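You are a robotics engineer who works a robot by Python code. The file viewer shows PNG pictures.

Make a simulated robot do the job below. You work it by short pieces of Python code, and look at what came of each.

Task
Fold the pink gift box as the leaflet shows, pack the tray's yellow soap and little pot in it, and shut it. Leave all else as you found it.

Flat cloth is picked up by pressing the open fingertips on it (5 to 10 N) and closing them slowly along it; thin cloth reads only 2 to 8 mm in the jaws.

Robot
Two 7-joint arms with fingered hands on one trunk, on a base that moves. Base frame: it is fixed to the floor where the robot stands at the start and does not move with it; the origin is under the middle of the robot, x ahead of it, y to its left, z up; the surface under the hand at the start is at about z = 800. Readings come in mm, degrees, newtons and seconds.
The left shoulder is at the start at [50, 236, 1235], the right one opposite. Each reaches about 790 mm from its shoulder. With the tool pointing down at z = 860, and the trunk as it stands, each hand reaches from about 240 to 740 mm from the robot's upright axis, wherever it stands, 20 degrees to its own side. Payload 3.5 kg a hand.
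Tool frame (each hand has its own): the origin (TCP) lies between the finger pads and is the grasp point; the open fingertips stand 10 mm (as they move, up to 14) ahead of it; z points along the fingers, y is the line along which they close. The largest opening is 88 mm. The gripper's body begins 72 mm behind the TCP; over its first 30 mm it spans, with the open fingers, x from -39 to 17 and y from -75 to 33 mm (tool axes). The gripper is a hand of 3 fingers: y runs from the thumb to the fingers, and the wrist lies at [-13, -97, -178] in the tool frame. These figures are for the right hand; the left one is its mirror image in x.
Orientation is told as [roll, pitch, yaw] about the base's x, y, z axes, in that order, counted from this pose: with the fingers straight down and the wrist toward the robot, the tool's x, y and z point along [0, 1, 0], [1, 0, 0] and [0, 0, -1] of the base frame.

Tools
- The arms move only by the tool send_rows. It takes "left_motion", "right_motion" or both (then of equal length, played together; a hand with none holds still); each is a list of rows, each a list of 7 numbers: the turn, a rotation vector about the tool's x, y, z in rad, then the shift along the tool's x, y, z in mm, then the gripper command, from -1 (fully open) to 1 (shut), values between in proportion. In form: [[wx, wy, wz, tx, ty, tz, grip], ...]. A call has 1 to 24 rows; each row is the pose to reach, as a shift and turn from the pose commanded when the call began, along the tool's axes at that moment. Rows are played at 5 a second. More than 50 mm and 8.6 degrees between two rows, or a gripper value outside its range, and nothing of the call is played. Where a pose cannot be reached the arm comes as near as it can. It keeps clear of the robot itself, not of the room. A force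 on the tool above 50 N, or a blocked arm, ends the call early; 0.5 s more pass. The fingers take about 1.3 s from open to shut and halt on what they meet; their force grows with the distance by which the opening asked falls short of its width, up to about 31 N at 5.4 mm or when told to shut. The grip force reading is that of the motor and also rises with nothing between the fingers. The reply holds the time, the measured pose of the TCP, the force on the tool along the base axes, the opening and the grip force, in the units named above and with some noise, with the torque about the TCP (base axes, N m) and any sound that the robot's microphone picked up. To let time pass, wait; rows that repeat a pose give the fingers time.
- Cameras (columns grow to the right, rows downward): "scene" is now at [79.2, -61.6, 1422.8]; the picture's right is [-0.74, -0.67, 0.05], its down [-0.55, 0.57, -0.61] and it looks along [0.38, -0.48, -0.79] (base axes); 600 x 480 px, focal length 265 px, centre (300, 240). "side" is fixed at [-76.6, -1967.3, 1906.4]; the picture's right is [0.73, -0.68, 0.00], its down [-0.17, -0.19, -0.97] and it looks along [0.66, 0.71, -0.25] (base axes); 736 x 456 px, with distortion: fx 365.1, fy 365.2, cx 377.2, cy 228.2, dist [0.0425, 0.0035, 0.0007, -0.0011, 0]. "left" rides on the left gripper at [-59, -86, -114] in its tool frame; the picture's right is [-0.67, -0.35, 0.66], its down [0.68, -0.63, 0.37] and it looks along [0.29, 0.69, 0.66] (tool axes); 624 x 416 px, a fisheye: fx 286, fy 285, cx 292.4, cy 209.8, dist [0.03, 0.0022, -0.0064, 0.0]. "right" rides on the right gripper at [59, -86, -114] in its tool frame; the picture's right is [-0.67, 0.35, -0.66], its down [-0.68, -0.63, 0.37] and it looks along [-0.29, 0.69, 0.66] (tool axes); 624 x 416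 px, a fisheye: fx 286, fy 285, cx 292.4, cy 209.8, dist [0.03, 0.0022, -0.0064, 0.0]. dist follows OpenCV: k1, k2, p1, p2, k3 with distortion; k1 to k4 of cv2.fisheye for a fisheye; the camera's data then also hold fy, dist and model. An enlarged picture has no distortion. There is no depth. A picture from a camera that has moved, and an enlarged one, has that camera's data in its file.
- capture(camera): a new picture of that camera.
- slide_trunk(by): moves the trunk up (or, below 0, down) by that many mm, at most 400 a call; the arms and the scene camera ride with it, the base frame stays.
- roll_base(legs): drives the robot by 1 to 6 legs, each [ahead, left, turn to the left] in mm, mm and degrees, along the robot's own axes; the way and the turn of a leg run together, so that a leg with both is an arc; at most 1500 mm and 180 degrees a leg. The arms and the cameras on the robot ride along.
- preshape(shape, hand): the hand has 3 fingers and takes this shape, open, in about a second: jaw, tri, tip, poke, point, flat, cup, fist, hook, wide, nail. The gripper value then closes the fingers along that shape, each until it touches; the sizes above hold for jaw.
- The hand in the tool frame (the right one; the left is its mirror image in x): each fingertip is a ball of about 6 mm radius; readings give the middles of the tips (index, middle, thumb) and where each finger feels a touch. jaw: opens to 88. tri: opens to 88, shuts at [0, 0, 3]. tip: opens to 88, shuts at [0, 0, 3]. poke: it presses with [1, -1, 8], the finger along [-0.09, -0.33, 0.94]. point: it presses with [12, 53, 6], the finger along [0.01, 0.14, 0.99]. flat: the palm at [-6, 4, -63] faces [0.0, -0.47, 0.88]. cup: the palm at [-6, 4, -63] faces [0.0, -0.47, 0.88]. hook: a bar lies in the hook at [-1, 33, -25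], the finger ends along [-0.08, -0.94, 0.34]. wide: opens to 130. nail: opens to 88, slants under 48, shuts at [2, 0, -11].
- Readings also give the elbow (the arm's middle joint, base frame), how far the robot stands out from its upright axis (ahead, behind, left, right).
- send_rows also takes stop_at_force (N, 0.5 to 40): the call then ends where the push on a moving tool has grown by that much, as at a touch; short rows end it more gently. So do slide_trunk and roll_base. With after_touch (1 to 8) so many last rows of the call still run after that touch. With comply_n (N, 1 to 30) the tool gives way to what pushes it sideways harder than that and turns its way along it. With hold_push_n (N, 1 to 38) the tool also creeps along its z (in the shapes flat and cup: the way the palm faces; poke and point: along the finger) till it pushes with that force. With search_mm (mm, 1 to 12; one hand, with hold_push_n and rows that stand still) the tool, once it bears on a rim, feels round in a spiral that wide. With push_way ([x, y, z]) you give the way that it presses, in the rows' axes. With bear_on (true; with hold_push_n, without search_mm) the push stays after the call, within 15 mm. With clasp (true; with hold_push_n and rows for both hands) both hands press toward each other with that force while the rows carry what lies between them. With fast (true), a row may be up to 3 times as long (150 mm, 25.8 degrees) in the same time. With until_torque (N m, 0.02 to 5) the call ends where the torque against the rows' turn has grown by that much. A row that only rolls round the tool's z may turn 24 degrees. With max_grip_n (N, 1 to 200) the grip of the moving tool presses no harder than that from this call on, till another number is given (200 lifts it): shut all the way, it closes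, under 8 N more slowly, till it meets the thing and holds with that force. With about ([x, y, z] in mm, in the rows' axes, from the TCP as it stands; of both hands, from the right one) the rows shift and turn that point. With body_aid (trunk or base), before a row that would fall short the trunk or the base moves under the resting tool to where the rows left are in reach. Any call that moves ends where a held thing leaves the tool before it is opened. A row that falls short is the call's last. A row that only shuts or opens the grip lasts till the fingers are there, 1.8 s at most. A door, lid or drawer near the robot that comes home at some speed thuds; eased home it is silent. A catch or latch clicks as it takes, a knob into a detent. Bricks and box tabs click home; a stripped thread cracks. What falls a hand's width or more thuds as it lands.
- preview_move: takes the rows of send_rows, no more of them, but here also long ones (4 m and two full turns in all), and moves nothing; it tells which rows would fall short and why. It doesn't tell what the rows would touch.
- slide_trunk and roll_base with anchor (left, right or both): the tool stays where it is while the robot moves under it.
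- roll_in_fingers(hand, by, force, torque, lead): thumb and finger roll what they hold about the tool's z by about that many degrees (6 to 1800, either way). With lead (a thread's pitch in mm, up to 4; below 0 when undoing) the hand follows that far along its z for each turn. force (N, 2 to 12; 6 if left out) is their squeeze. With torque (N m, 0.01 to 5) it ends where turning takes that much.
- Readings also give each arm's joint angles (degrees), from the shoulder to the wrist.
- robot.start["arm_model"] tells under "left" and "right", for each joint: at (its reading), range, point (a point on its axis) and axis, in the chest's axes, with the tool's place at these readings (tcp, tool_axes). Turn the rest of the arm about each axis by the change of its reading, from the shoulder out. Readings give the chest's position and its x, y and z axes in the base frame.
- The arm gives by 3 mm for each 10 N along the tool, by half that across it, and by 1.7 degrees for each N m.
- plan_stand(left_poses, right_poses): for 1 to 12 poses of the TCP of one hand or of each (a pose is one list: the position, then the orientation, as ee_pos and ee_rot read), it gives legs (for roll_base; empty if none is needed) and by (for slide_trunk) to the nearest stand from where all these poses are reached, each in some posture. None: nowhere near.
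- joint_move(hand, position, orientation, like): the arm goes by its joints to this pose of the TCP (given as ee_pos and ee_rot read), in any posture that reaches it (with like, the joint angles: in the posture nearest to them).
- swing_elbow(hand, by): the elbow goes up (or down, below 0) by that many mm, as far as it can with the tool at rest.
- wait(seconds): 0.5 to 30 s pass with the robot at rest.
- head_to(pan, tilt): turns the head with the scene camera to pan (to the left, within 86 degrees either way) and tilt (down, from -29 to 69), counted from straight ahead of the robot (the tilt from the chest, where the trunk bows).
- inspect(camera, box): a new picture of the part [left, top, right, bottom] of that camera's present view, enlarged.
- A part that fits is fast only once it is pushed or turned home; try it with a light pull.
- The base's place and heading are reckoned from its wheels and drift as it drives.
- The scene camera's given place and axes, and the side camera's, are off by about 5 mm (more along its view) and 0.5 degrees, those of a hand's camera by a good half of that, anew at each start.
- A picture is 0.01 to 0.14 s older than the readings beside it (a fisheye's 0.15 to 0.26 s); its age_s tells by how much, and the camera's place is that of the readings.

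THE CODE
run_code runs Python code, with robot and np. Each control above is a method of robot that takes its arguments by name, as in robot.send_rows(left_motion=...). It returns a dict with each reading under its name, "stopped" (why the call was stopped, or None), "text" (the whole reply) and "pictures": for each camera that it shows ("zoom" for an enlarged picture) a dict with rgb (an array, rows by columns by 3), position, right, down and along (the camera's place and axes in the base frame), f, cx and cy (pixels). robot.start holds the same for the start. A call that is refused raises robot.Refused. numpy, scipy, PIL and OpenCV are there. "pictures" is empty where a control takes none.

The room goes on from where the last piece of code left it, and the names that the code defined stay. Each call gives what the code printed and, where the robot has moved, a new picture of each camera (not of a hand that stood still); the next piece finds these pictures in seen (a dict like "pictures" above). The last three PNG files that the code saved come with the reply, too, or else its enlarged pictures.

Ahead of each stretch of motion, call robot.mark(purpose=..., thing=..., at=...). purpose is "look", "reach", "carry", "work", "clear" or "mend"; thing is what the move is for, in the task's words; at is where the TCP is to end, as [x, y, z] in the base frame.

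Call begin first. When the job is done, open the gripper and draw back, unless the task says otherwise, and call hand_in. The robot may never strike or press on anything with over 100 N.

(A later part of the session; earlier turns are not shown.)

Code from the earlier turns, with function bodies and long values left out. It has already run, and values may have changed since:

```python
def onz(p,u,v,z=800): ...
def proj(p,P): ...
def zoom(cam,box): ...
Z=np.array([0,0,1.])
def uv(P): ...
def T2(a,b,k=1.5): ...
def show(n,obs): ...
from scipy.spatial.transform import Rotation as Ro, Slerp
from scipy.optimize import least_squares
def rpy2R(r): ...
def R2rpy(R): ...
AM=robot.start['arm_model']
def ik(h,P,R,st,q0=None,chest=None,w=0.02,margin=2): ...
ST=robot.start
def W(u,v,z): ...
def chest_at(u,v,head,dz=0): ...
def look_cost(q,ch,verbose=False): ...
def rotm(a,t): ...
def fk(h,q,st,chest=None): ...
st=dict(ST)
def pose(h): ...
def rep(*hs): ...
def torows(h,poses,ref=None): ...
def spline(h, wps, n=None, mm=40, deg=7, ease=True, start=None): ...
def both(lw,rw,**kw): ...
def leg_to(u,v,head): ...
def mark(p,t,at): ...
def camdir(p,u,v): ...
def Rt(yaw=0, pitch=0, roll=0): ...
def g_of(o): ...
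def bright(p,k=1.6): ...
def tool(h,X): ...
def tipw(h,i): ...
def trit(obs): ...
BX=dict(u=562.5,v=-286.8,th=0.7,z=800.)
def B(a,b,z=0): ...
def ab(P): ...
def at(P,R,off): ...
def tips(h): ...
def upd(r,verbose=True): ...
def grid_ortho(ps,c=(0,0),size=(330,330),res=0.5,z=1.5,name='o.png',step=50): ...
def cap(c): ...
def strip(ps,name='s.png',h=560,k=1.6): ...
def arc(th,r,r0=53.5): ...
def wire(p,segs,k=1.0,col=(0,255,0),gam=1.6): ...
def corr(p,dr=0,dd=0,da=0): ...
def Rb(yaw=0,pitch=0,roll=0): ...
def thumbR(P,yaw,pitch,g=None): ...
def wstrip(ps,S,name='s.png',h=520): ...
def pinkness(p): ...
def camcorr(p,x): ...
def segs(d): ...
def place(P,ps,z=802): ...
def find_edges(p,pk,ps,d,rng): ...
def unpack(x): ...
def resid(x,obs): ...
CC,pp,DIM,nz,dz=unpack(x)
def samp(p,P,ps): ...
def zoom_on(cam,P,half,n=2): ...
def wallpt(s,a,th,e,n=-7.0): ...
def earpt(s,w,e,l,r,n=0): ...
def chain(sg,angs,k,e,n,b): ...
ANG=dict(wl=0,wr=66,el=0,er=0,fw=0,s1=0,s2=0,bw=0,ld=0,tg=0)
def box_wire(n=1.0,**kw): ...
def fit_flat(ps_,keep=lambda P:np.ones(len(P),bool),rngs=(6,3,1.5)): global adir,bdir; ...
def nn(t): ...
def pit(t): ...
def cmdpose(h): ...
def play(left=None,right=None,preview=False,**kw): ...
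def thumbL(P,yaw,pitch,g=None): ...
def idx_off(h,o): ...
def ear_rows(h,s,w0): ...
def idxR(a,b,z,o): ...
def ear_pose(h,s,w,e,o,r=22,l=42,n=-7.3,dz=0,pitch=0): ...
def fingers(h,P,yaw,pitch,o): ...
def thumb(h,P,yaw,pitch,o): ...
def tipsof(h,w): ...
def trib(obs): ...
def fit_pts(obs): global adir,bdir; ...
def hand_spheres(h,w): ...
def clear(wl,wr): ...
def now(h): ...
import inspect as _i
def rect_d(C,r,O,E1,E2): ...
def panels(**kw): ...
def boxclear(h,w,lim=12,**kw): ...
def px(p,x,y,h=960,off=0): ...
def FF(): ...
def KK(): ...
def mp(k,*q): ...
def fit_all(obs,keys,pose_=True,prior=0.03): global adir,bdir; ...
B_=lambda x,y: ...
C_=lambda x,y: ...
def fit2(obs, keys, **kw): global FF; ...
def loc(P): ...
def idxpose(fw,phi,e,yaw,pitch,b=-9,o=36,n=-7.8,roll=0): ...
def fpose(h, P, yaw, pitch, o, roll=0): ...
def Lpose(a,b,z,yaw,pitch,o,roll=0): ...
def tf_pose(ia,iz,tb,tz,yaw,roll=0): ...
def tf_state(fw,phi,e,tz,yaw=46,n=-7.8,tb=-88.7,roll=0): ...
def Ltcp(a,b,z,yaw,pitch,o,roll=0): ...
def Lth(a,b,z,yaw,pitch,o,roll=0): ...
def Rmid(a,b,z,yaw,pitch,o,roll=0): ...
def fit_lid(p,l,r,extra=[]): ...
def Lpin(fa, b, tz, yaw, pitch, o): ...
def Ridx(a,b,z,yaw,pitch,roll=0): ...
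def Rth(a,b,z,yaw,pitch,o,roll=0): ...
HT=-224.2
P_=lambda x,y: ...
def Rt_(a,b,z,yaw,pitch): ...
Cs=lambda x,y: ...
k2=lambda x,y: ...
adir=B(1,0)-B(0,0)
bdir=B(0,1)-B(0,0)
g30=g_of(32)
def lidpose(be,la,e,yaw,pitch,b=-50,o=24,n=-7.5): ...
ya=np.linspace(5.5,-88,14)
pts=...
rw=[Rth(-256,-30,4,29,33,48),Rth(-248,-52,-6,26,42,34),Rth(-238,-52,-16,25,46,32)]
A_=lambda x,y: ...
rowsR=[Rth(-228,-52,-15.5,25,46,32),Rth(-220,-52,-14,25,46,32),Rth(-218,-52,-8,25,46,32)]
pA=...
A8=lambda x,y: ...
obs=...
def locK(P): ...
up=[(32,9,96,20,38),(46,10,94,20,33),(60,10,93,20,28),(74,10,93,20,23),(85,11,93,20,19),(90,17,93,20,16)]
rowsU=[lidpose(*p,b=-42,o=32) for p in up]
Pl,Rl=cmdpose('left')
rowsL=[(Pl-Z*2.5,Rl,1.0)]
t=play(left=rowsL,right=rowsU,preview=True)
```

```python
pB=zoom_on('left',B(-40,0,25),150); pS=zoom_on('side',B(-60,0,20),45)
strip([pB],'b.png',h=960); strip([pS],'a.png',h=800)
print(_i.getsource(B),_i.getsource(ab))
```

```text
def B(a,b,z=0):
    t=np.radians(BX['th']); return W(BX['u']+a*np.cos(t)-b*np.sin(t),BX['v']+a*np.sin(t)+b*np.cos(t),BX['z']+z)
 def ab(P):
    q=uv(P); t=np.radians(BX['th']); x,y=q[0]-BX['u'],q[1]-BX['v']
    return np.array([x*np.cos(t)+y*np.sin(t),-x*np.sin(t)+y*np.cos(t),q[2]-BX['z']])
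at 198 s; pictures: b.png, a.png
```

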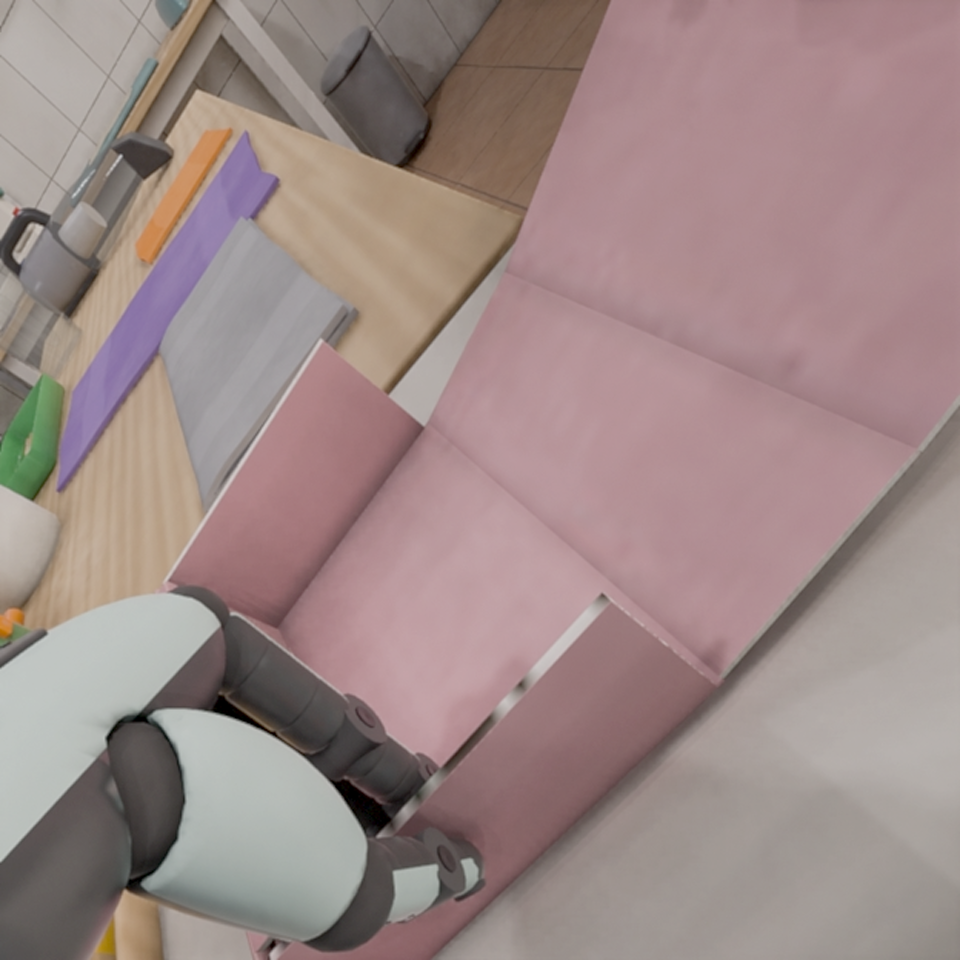

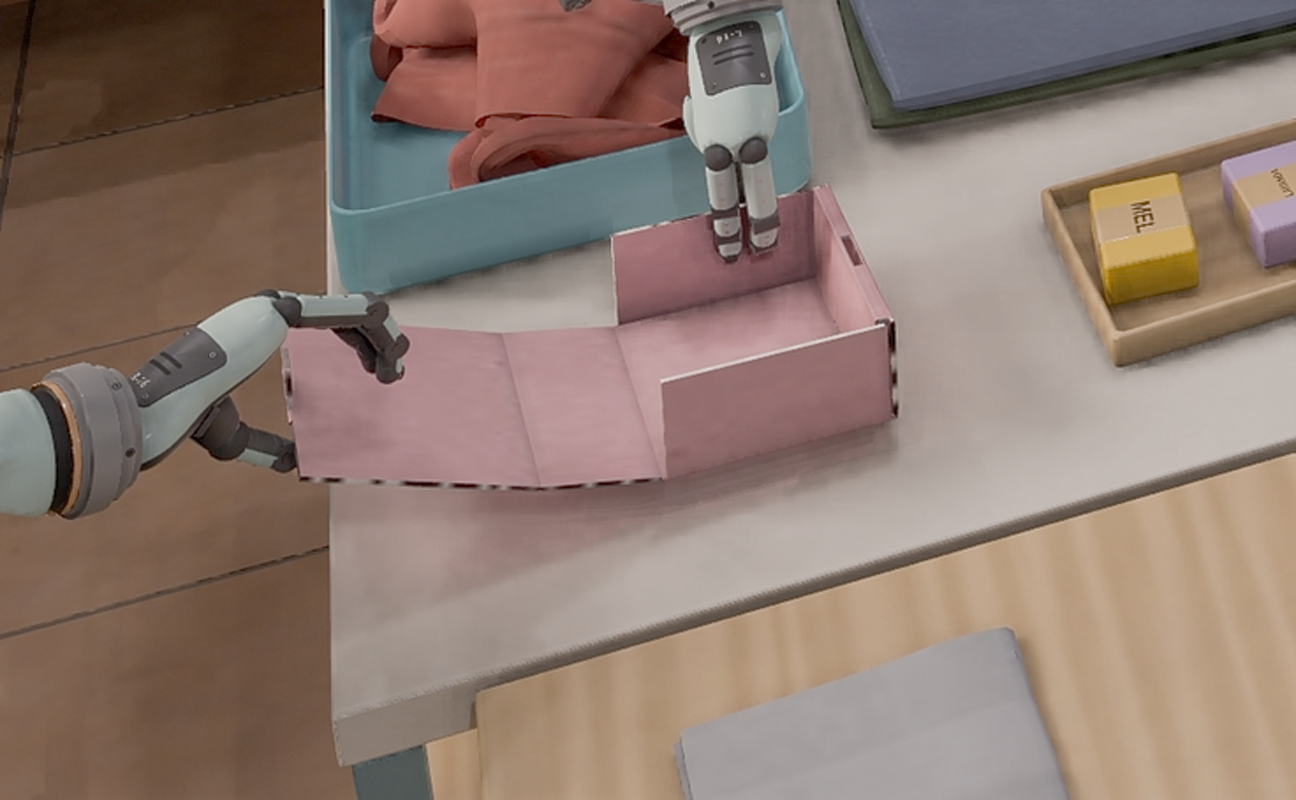

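```python
TL=dict(r=0.,p=0.,h=0.)
B_flat=B
def tilt(P):
    o=B_flat(0,81.3,0); Rm=Ro.from_rotvec(np.radians(-TL['r'])*(B_flat(1,0)-B_flat(0,0))+np.radians(TL['p'])*(B_flat(0,1)-B_flat(0,0))).as_matrix(); return o+Rm@(P-o)+Z*TL['h']
def fit6(obs,keys):
    x0_=np.r_[BX['u'],BX['v'],BX['th'],TL['r'],TL['p'],TL['h'],[ANG[k] for k in keys]]
    def f(x):
        BX.update(u=float(x[0]),v=float(x[1]),th=float(x[2])); TL.update(r=x[3],p=x[4],h=x[5]); ANG.update({k:float(v) for k,v in zip(keys,x[6:])})
        rr=[(proj(p,tilt(mp(*q)))-np.array(x_))*np.linalg.norm(mp(*q)-p['position'])/p['f'] for p,x_,q in obs]
        return np.r_[np.concatenate(rr),(x-x0_)*0.02,x[5]*0.5]
    s=least_squares(f,x0_,loss='soft_l1',f_scale=1.5); res=f(s.x); print(s.x.round(1),np.linalg.norm(res[:2*len(obs)].reshape(-1,2),axis=1).round(1))
    global adir,bdir; bdir=(B(0,1)-B(0,0)); adir=(B(1,0)-B(0,0))
B9=lambda x,y:px(pB,x,y)
obs6=obs+[(pB,B9(321,341),('wr',-54.6,53.4,0)),(pB,B9(425,427),('B',-56.8,-81.3,2)),(pB,B9(505,271),('K',1,0,0,-81.7)),(pB,B9(919,449),('K',1,0,0,81.7)),(pB,B9(720,683),('B',-56.8,81.3,1)),(pB,B9(604,597),('wl',-54.6,53.4,0)),(pB,B9(166,579),('wr',53,53.4,0))]
fit6(obs6,['bw','ld','wl']); tips('right')
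print('thumb vs lid end',ab(tilt(chain(-1,KK(),1,109.5,0,-45))).round(1))
```

```text
[ 581.  -263.5    3.8    3.2    2.7    2.6   12.4    7.6   88.8] [1.1 3.  0.7 3.6 1.  3.4 0.8 1.5 1.3 1.6 1.7 1.8 2.  0.8 4.5]
right tips(abz) idx [-173.2  -21.2   90.9] thumb [-204.6  -37.9   60.4] tool [[5.1, 22.3, 3.6], [-9.2, 21.6, 3.5], [1.0, -24.4, 3.7]]
thumb vs lid end [-212.2  -41.7   70.1]
at 198 s; pictures: none, as the robot has not moved
```

```python
BX.update(u=580.0,th=3.0); adir=B(1,0)-B(0,0); bdir=B(0,1)-B(0,0)
up=[(25,9,98,20,40),(37,10,95,20,36),(50,10,94,20,32),(63,10,93,20,27),(76,10,93,20,22),(86,11,93,20,18),(90,17,93,20,16)]
rowsU=[lidpose(*p,b=-43,o=32) for p in up]
Pl,Rl=pose('left'); rowsL=[(Pl-Z*3,Rl,1.0),(Pl-Z*5,Rl,1.0)]
print(tipsof('right',now('right'))[1],tipsof('right',rowsU[0])[1])
r=play(left=rowsL,right=rowsU,max_grip_n=31); rep(); tips('right')
ANG.update(bw=90,ld=17,wl=89)
pA=zoom_on('scene',B(-30,0,70),110); pB=zoom_on('left',B(-50,0,70),170); pS=zoom_on('side',B(-40,0,60),45)
wstrip([pA,pB],box_wire(0),'a.png',h=800); strip([pS],'b.png',h=800)
```

```text
[-202.3  -41.8   63.6] [-194.1  -43.2   73.2]
  * left_touch [[-5.8, 1.3, 4.2], [8.5, -1.8, 2.9], [0.1, -3.9, 2.4]]
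  * right_touch [None, None, [-0.7, -17.2, 4.7]]
left uv [ 585.  -183.6  836.3] rpy [   0.3   -0.1 -104.2] F(uvz) [ 1.2 -2.   4.2] open 0.0 gf 31.2 q [ 84.  36. -62.  46. 135. -82. -45.]
right uv [ 562.4 -299.4  957.3] rpy [  0.3 -16.1   5.7] F(uvz) [-1.6  0.3  1. ] open 31.8 gf 0.1 q [ 82.  38. -54.  95.  62. -78.  72.]
right tips(abz) idx [ -0.2 -22.4 159.6] thumb [-39.7 -40.7 147.7] tool [[5.1, 22.3, 3.6], [-9.2, 21.6, 3.5], [1.5, -22.7, 2.9]]
at 200 s; pictures: scene, right, side, a.png, b.png
```

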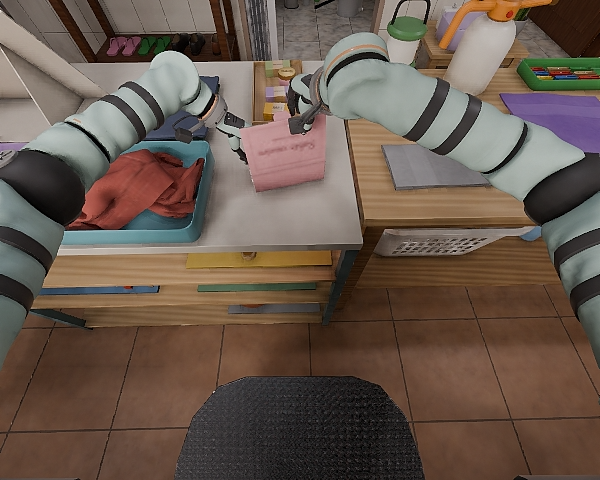

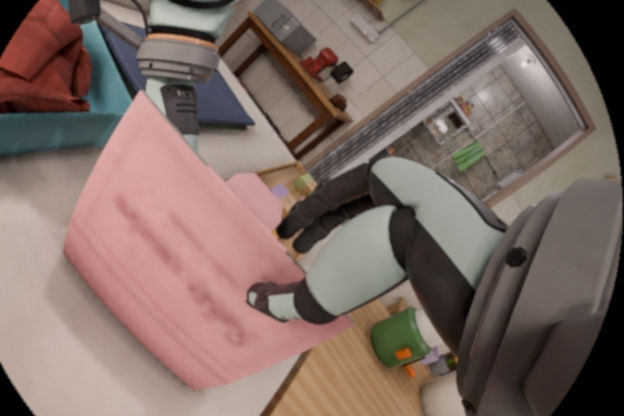

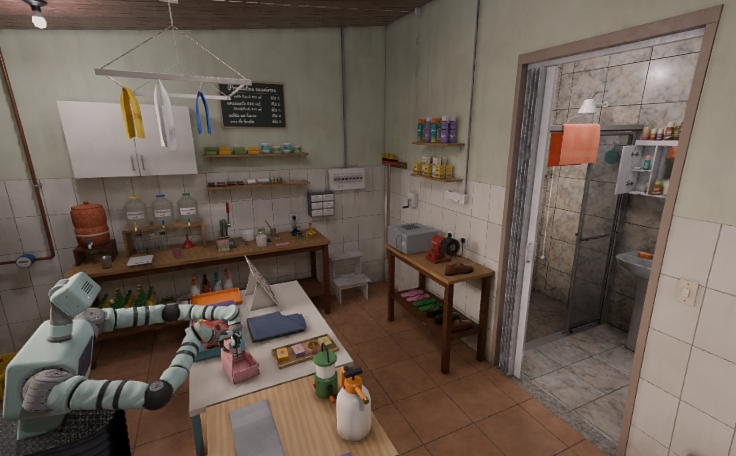

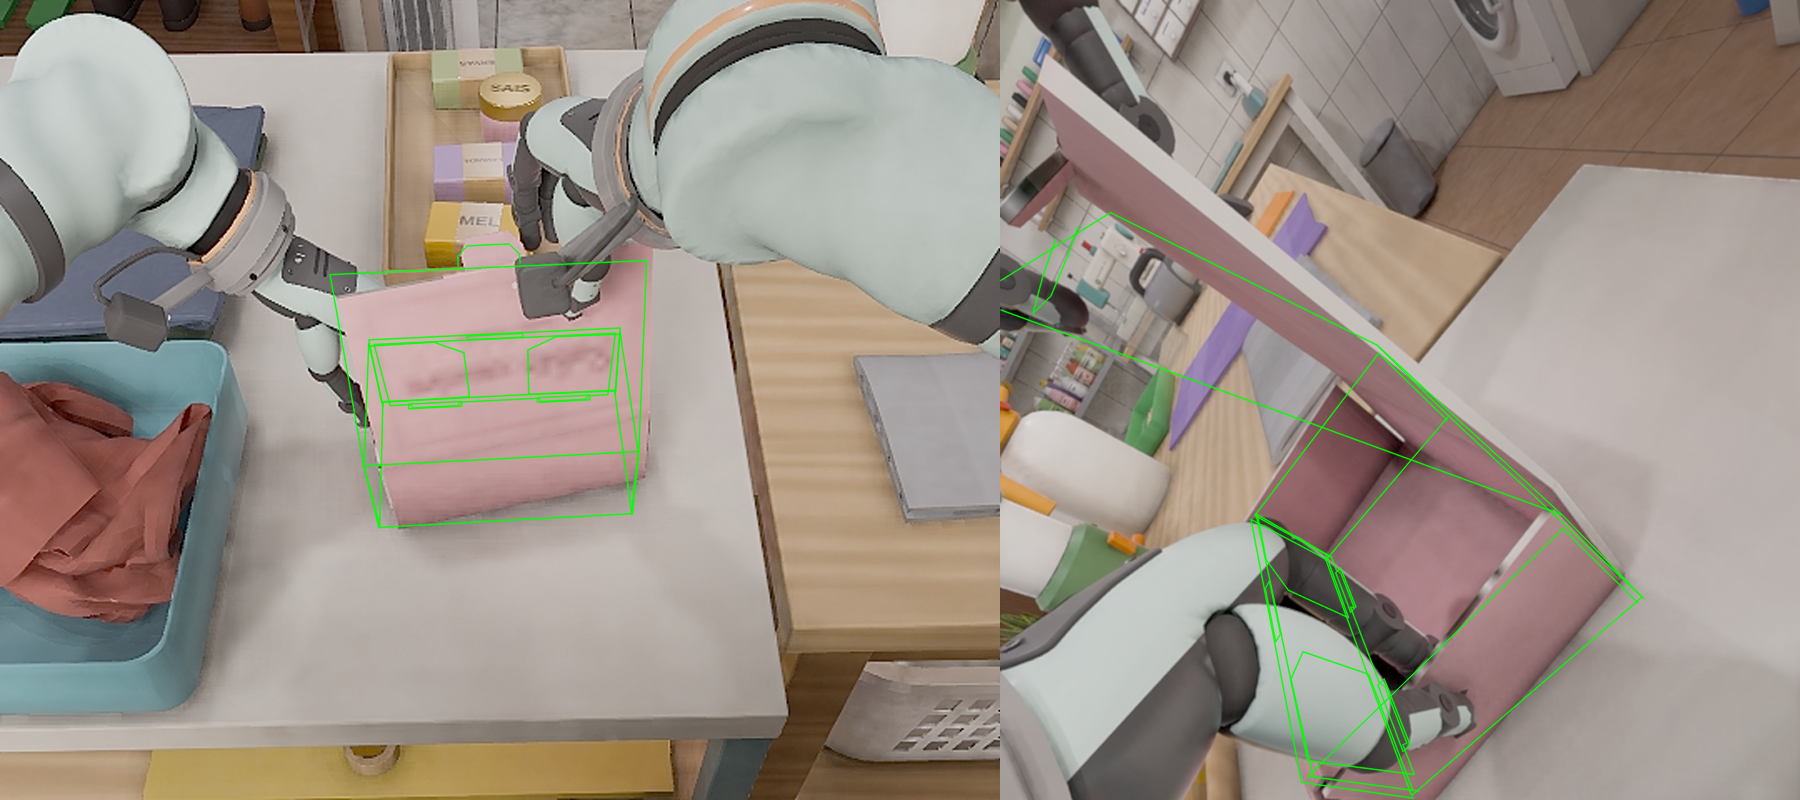

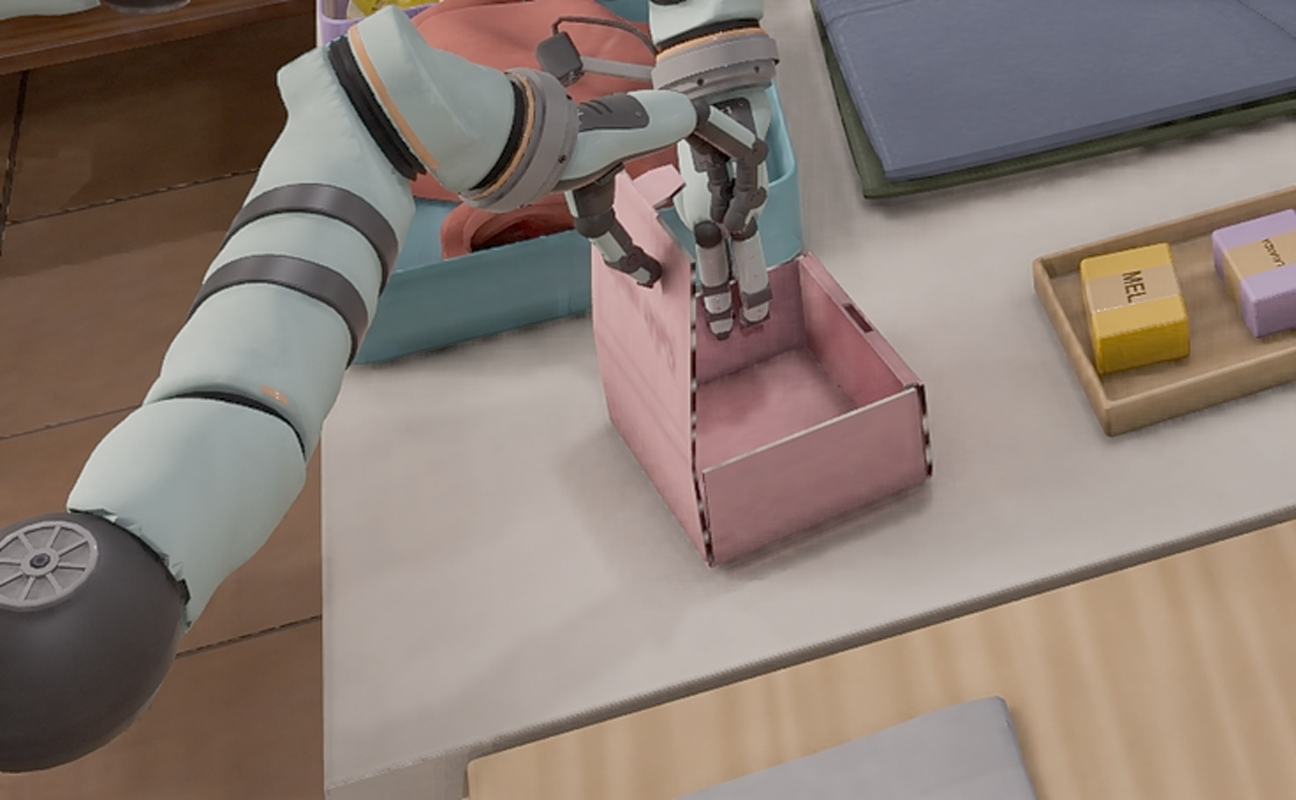

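```python
print({k:(v if not isinstance(v,dict) else list(v)) for k,v in ST.items()} if isinstance(ST,dict) else ST)
pA=zoom_on('scene',W(880,-245,820),38); pS=zoom_on('side',W(880,-245,820),32)
strip([pA],'a.png',h=960); strip([pS],'b.png',h=960)
```

```text
{'stopped': None, 'text': 'clock: 0.0\nleft_ee_pos: [538.2, -46.2, 1024.5]\nleft_ee_rot: [0.0, 0.0, 0.1]\nleft_wrist_force: [-0.9, 1.4, 0.2]\nleft_torque: [0.02, 0.04, -0.03]\nleft_opening: 87.7\nleft_grip_force: 0.1\nleft_shape: jaw\nleft_fingertips: [[-4.6, 49.1, 2.3], [9.6, 49.5, 3.1], [-0.1, -50.1, 0.9]]\nleft_joint angles: [75.8, 18.0, -57.5, 84.7, 71.6, -110.8, 107.3]\nleft_elbow: [339.0, 232.8, 1151.7]\nright_ee_pos: [356.8, -420.4, 948.5]\nright_ee_rot: [0.0, 0.1, 0.2]\nright_wrist_force: [-0.1, 0.4, -0.1]\nright_torque: [0.03, 0.06, -0.01]\nright_opening: 87.6\nright_grip_force: 0.1\nright_shape: jaw\nright_fingertips: [[4.8, 49.0, 2.5], [-9.7, 49.8, 2.5], [-0.3, -49.9, 1.7]]\nright_joint angles: [-25.9, 110.6, -4.7, 126.0, 46.1, -30.5, 81.2]\nright_elbow: [60.5, -526.1, 1313.6]\ntrunk travel left (down, up): [-299.0, 156.0]\nrobot x, y, heading: [5.1, 0.1, 0.2]\nstands out: [602.0, 230.0, 310.0, 601.0]\nchest position: [-7.9, -2.2, 1224.0]\nchest axes: [[0.9977, 0.0001, -0.0678], [0.0, 1.0, 0.0017], [0.0678, -0.0017, 0.9977]]\nhead pan, tilt: [-48.2, 49.9]', 'clock': 0.0, 'left_ee_pos': [538.2, -46.2, 1024.5], 'left_ee_rot': [0.0, 0.0, 0.1], 'left_wrist_force': [-0.9, 1.4, 0.2], 'left_torque': [0.02, 0.04, -0.03], 'left_opening': 87.7, 'left_grip_force': 0.1, 'left_shape': 'jaw', 'left_fingertips': [[-4.6, 49.1, 2.3], [9.6, 49.5, 3.1], [-0.1, -50.1, 0.9]], 'left_joint angles': [75.8, 18.0, -57.5, 84.7, 71.6, -110.8, 107.3], 'left_elbow': [339.0, 232.8, 1151.7], 'right_ee_pos': [356.8, -420.4, 948.5], 'right_ee_rot':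 [0.0, 0.1, 0.2], 'right_wrist_force': [-0.1, 0.4, -0.1], 'right_torque': [0.03, 0.06, -0.01], 'right_opening': 87.6, 'right_grip_force': 0.1, 'right_shape': 'jaw', 'right_fingertips': [[4.8, 49.0, 2.5], [-9.7, 49.8, 2.5], [-0.3, -49.9, 1.7]], 'right_joint angles': [-25.9, 110.6, -4.7, 126.0, 46.1, -30.5, 81.2], 'right_elbow': [60.5, -526.1, 1313.6], 'trunk travel left (down, up)': [-299.0, 156.0], 'robot x, y, heading': [5.1, 0.1, 0.2], 'stands out': [602.0, 230.0, 310.0, 601.0], 'chest position': [-7.9, -2.2, 1224.0], 'chest axes': [[0.9977, 0.0001, -0.0678], [0.0, 1.0, 0.0017], [0.0678, -0.0017, 0.9977]], 'head pan, tilt': [-48.2, 49.9], 'pictures': ['scene', 'right', 'left', 'side'], 'arm_model': ['left', 'right']}
at 200 s; pictures: a.png, b.png
```

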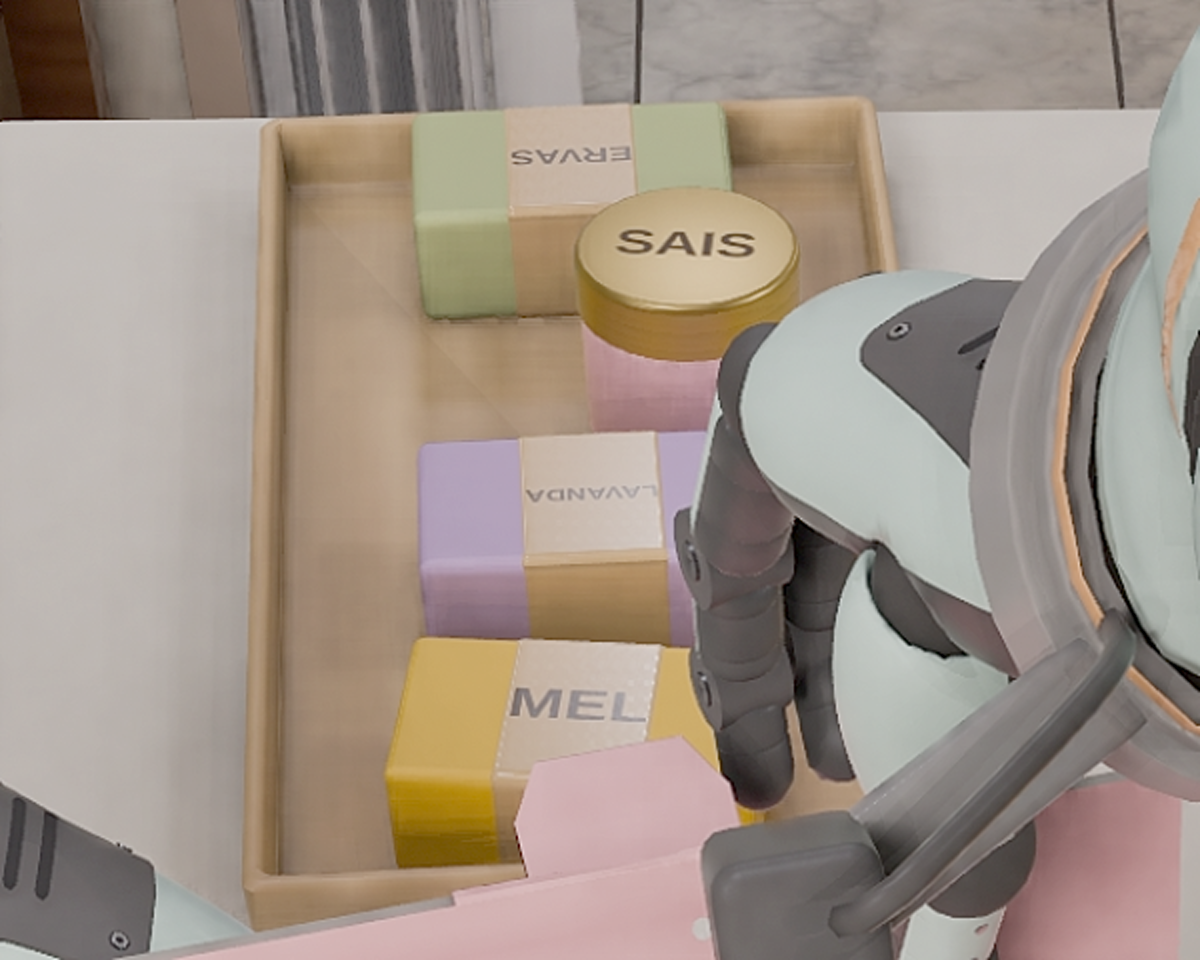

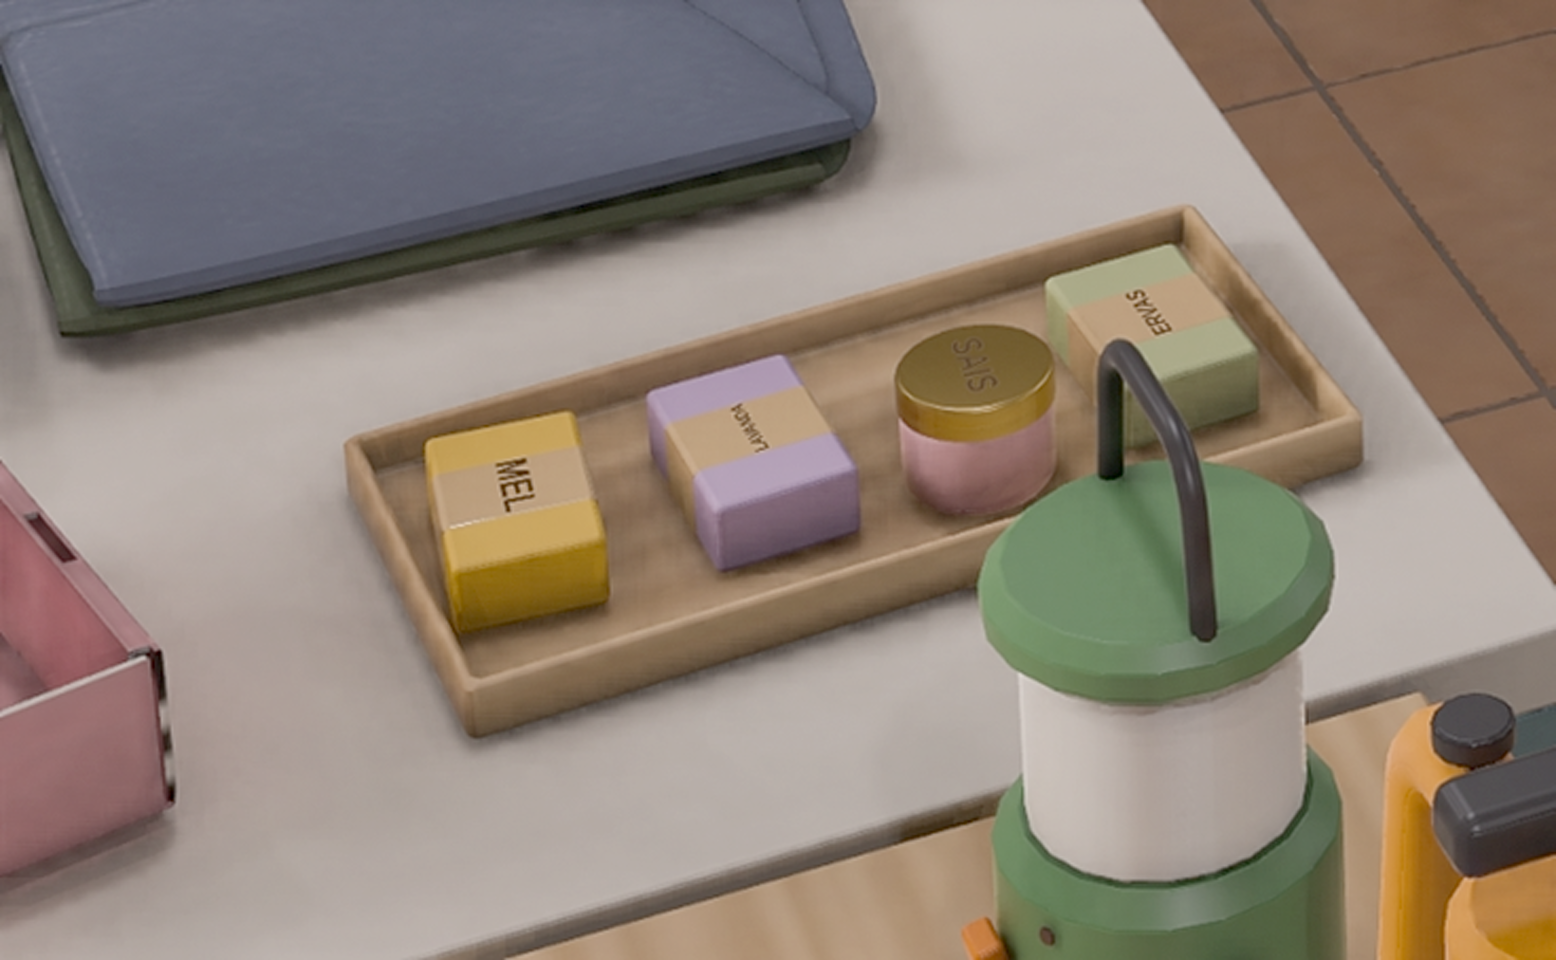

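```python
print(BX, ANG)
rep()
```

```text
{'u': 580.0, 'v': -263.5353852647806, 'th': 3.0, 'z': 800.5} {'wl': 89, 'wr': 89.36646262345948, 'el': 90, 'er': 90, 'fw': 90, 's1': 80, 's2': 100, 'bw': 90, 'ld': 17, 'tg': 78, 'phi': 180}
left uv [ 585.  -183.6  836.3] rpy [   0.3   -0.1 -104.2] F(uvz) [ 1.2 -2.   4.2] open 0.0 gf 31.2 q [ 84.  36. -62.  46. 135. -82. -45.]
right uv [ 562.4 -299.4  957.3] rpy [  0.3 -16.1   5.7] F(uvz) [-1.6  0.3  1. ] open 31.8 gf 0.1 q [ 82.  38. -54.  95.  62. -78.  72.]
at 200 s; pictures: none, as the robot has not moved
```

```python
print(TL)
print(st['robot x, y, heading'])
pc=robot.capture(camera='scene')['pictures']['scene']
pz=zoom_on('scene',B(0,0,50),130)
ps_=zoom_on('side',B(0,0,50),30)
print(pz['rgb'].shape, ps_['rgb'].shape)
```

```text
{'r': np.float64(3.186853912039418), 'p': np.float64(2.6711551631333776), 'h': np.float64(2.6416806233775842)}
[-153.7, -252.8, -18.0]
(480, 600, 3) (454, 736, 3)
at 200 s; pictures: 977_zoom.png, 979_zoom.png, 980_zoom.png
```

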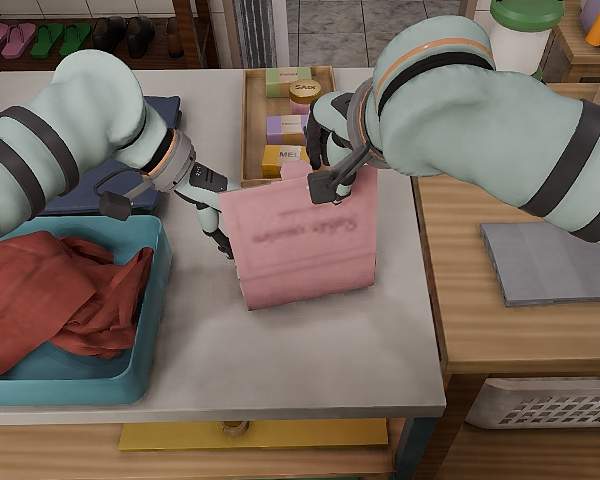

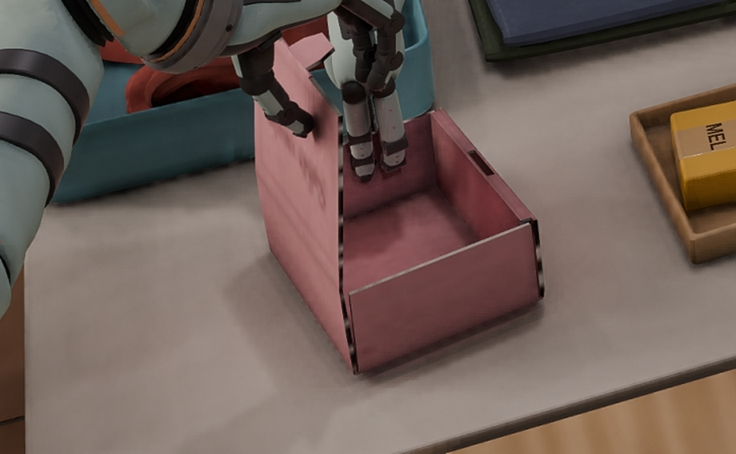

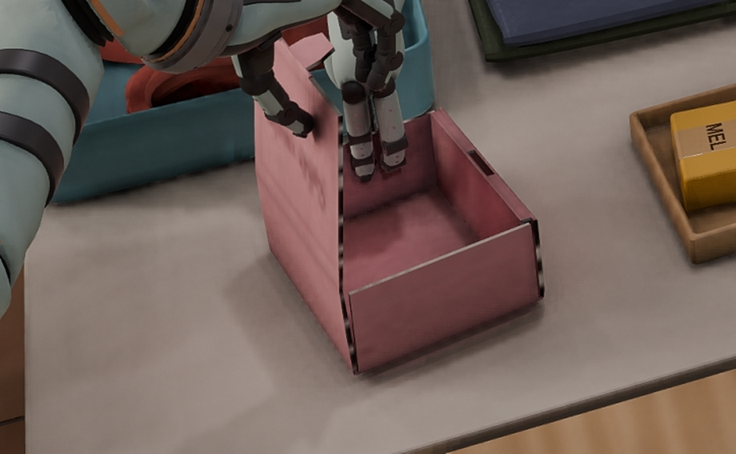

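```python
print(CC)
print(st['chest position'],st['chest axes'])
print([k for k in st])
pw=cap('side'); 
strip([pc,pw],'s.png',h=620,k=1.2)
print('pot',uv(onz(pA,*px(pA,687,248),847)),uv(onz(pA,*px(pA,577,248),847)),uv(onz(pA,*px(pA,797,248),847)))
for q in[(416,639),(386,768),(745,651)]: print('soap',uv(onz(pA,*px(pA,*q),833)))
pT=zoom_on('scene',W(860,-245,830),50)
strip([pA,pT],'s2.png',h=720,k=1.3)
```

```text
{'scene': array([-0.2, -4.4, -6. , -0.2,  0.2,  0.2]), 'left': array([ 1.9, -0.9, -0.8,  0. , -0.1,  0.3]), 'right': array([-0.5,  0.4,  0.1, -0.3,  0.2,  0.2])}
[-115.9, -267.6, 1093.9] [[0.9294, -0.3037, -0.2096], [0.3107, 0.9505, 0.0001], [0.1992, -0.0653, 0.9778]]
['stopped', 'text', 'clock', 'left_ee_pos', 'left_ee_rot', 'left_wrist_force', 'left_torque', 'left_opening', 'left_grip_force', 'left_shape', 'left_fingertips', 'left_joint angles', 'left_elbow', 'right_ee_pos', 'right_ee_rot', 'right_wrist_force', 'right_torque', 'right_opening', 'right_grip_force', 'right_shape', 'right_fingertips', 'right_joint angles', 'right_elbow', 'trunk travel left (down, up)', 'robot x, y, heading', 'stands out', 'chest position', 'chest axes', 'head pan, tilt', 'pictures', 'arm_model', "left joints allow a turn about the tool's z of", "right joints allow a turn about the tool's z of", 'left_touch', 'stopped in row 9 (left hand)', 'right_touch', 'left_still pressing with', 'stopped in row 9 (right hand)', 'stopped in row 6 (right hand)', 'left_mean force', 'right_mean force', 'stopped in row 4 (right hand)', 'stopped in row 3 (left hand)', 'right_still pressing with', 'heard']
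pot [ 939.9 -269.1  847. ] [ 940.3 -243.2  847. ] [ 939.5 -295.1  847. ]
soap [ 811.8 -209.7  833. ]
soap [ 766.9 -205.3  833. ]
soap [ 806.3 -282.   833. ]
at 200 s; pictures: s.png, s2.png
```

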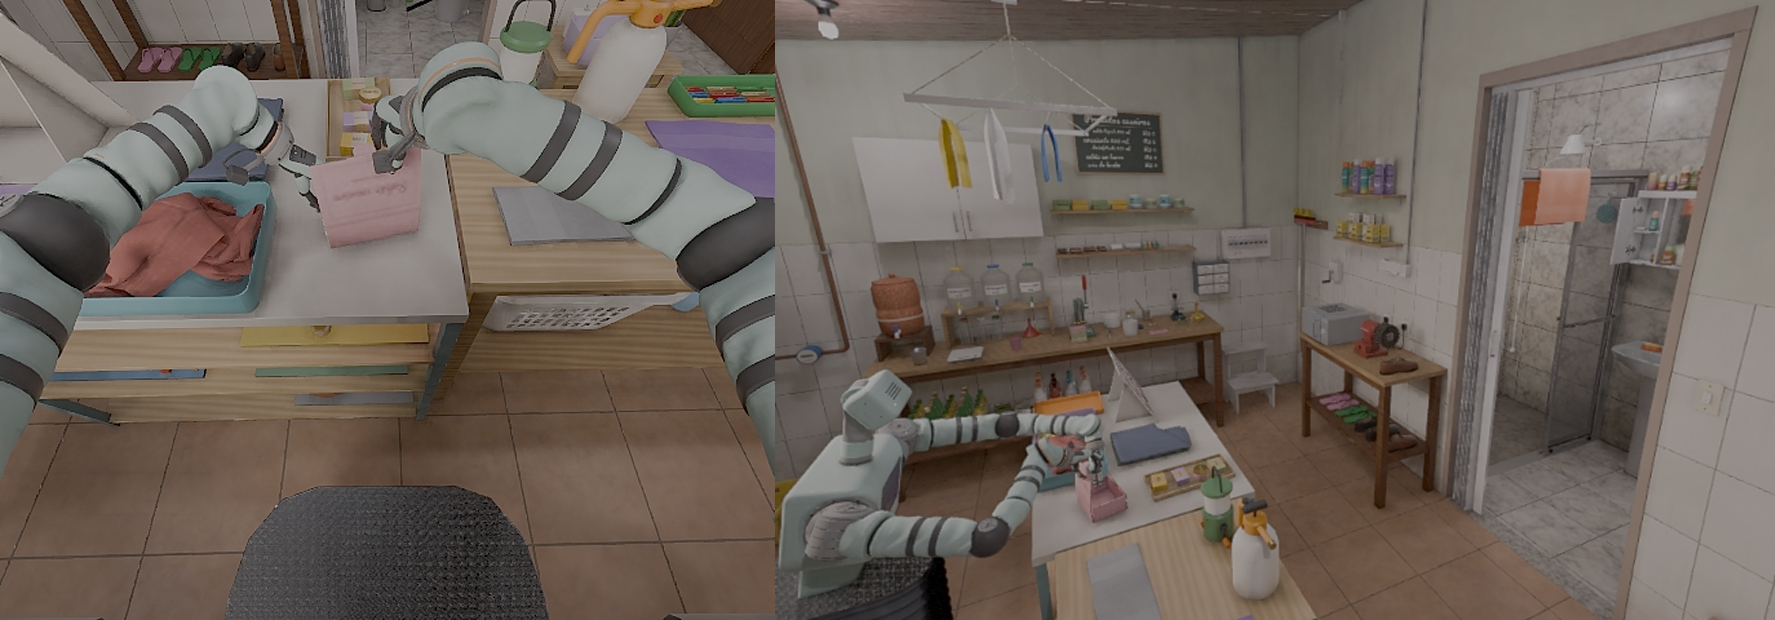

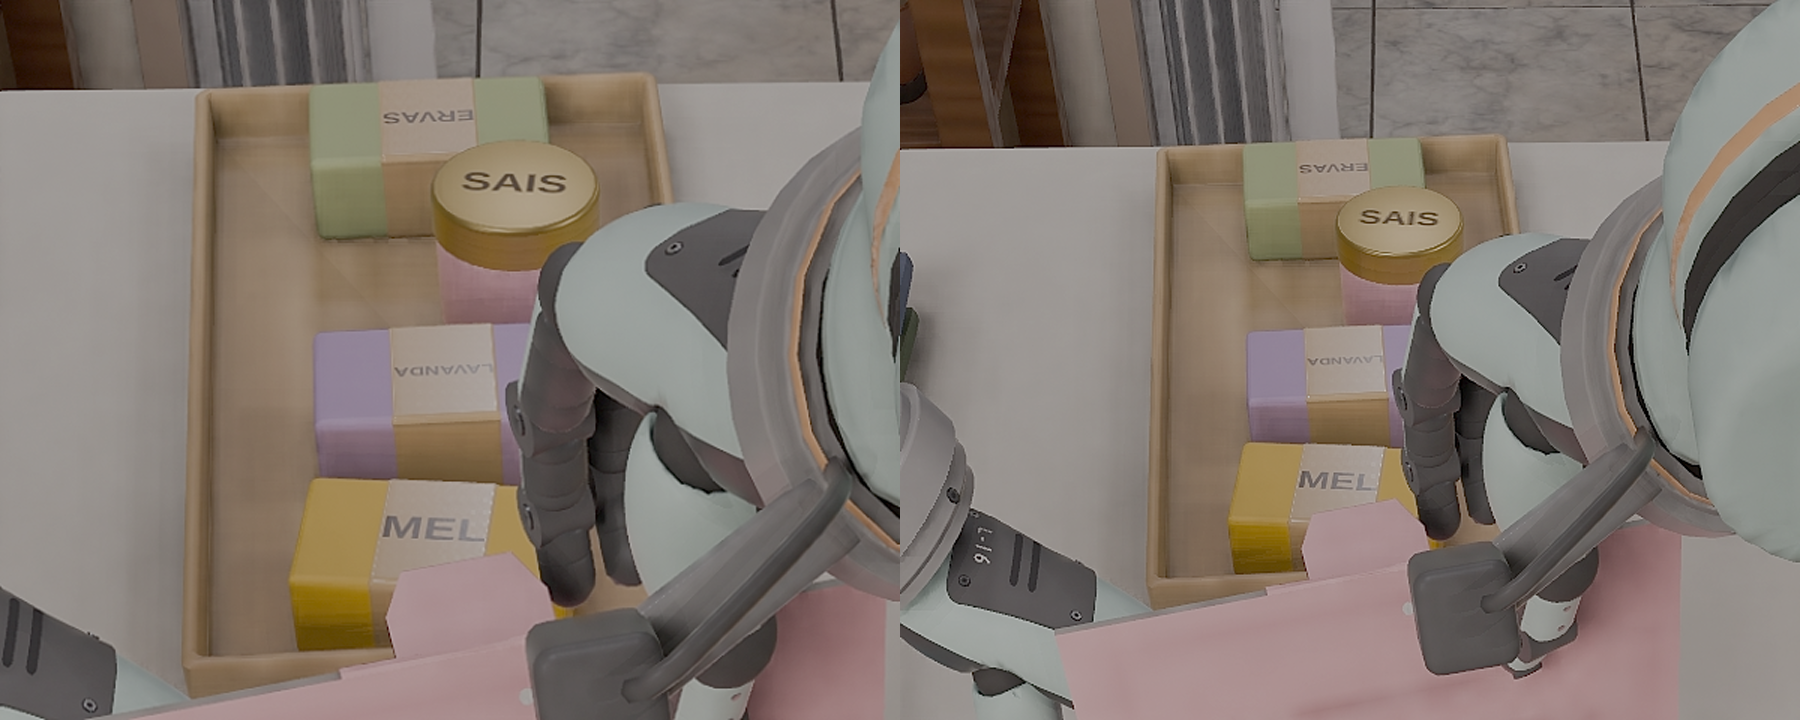

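```python
def chest_now(u,v,head,dz=0):
    x,y,h=st['robot x, y, heading']
    Rz=Ro.from_euler('z',head-h,degrees=True).as_matrix()
    c=np.array(st['chest position'])-np.array([x,y,0]); C=np.array(st['chest axes']).T
    return Rz@c+W(u,v,dz), Rz@C
def reach(h,P,R,ch,q0s):
    best=None
    for q0 in q0s:
        q,e=ik(h,P,R,st,q0,ch)
        if best is None or e<best[1]-0.3: best=(q,e)
    return best
qR=np.array(st['right_joint angles']); qL=np.array(st['left_joint angles'])
print(AM['right']['range'],AM['left']['range'])
for (u,v,hd) in[(130,-287,0),(130,-200,10),(130,-200,20),(130,-150,20),(130,-250,20),(120,-200,30),(110,-200,35)]:
    ch=chest_now(u,v,hd-17.4)
    out=[]
    for yaw,pitch,roll in[(0,0,0),(20,0,0),(0,10,0),(0,20,0),(60,0,0),(90,0,-30),(90,0,30)]:
        q,e=reach('right',W(940,-269,836),Rt(yaw,pitch,roll),ch,[qR]); out.append(round(e))
    print(u,v,hd,out)
r=robot.plan_stand(right_poses=[list(W(940,-269,836))+[0,0,-17.4+5],list(W(787,-244,822))+[0,0,-17.4-5]]); print(r['text'])
```

```text
[[-66.0, 170.0], [-23.0, 147.0], [-147.0, 147.0], [2.0, 144.0], [-164.0, 164.0], [-164.0, 164.0], [-172.0, 172.0]] [[-66.0, 170.0], [-23.0, 147.0], [-147.0, 147.0], [2.0, 144.0], [-164.0, 164.0], [-164.0, 164.0], [-172.0, 172.0]]
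130 -287 0 [59, 58, 42, 28, 81, 56, 172]
130 -200 10 [4, 7, 0, 0, 38, 11, 135]
130 -200 20 [0, 0, 0, 0, 11, 0, 110]
130 -150 20 [0, 0, 0, 0, 11, 0, 111]
130 -250 20 [0, 0, 0, 0, 14, 0, 112]
120 -200 30 [0, 0, 0, 0, 0, 0, 97]
110 -200 35 [0, 0, 0, 0, 0, 0, 95]
legs: [[225.0, -75.0, 0.0], [0.0, 0.0, 90.0]]
by: 0.0
at 200 s; pictures: scene, side
```

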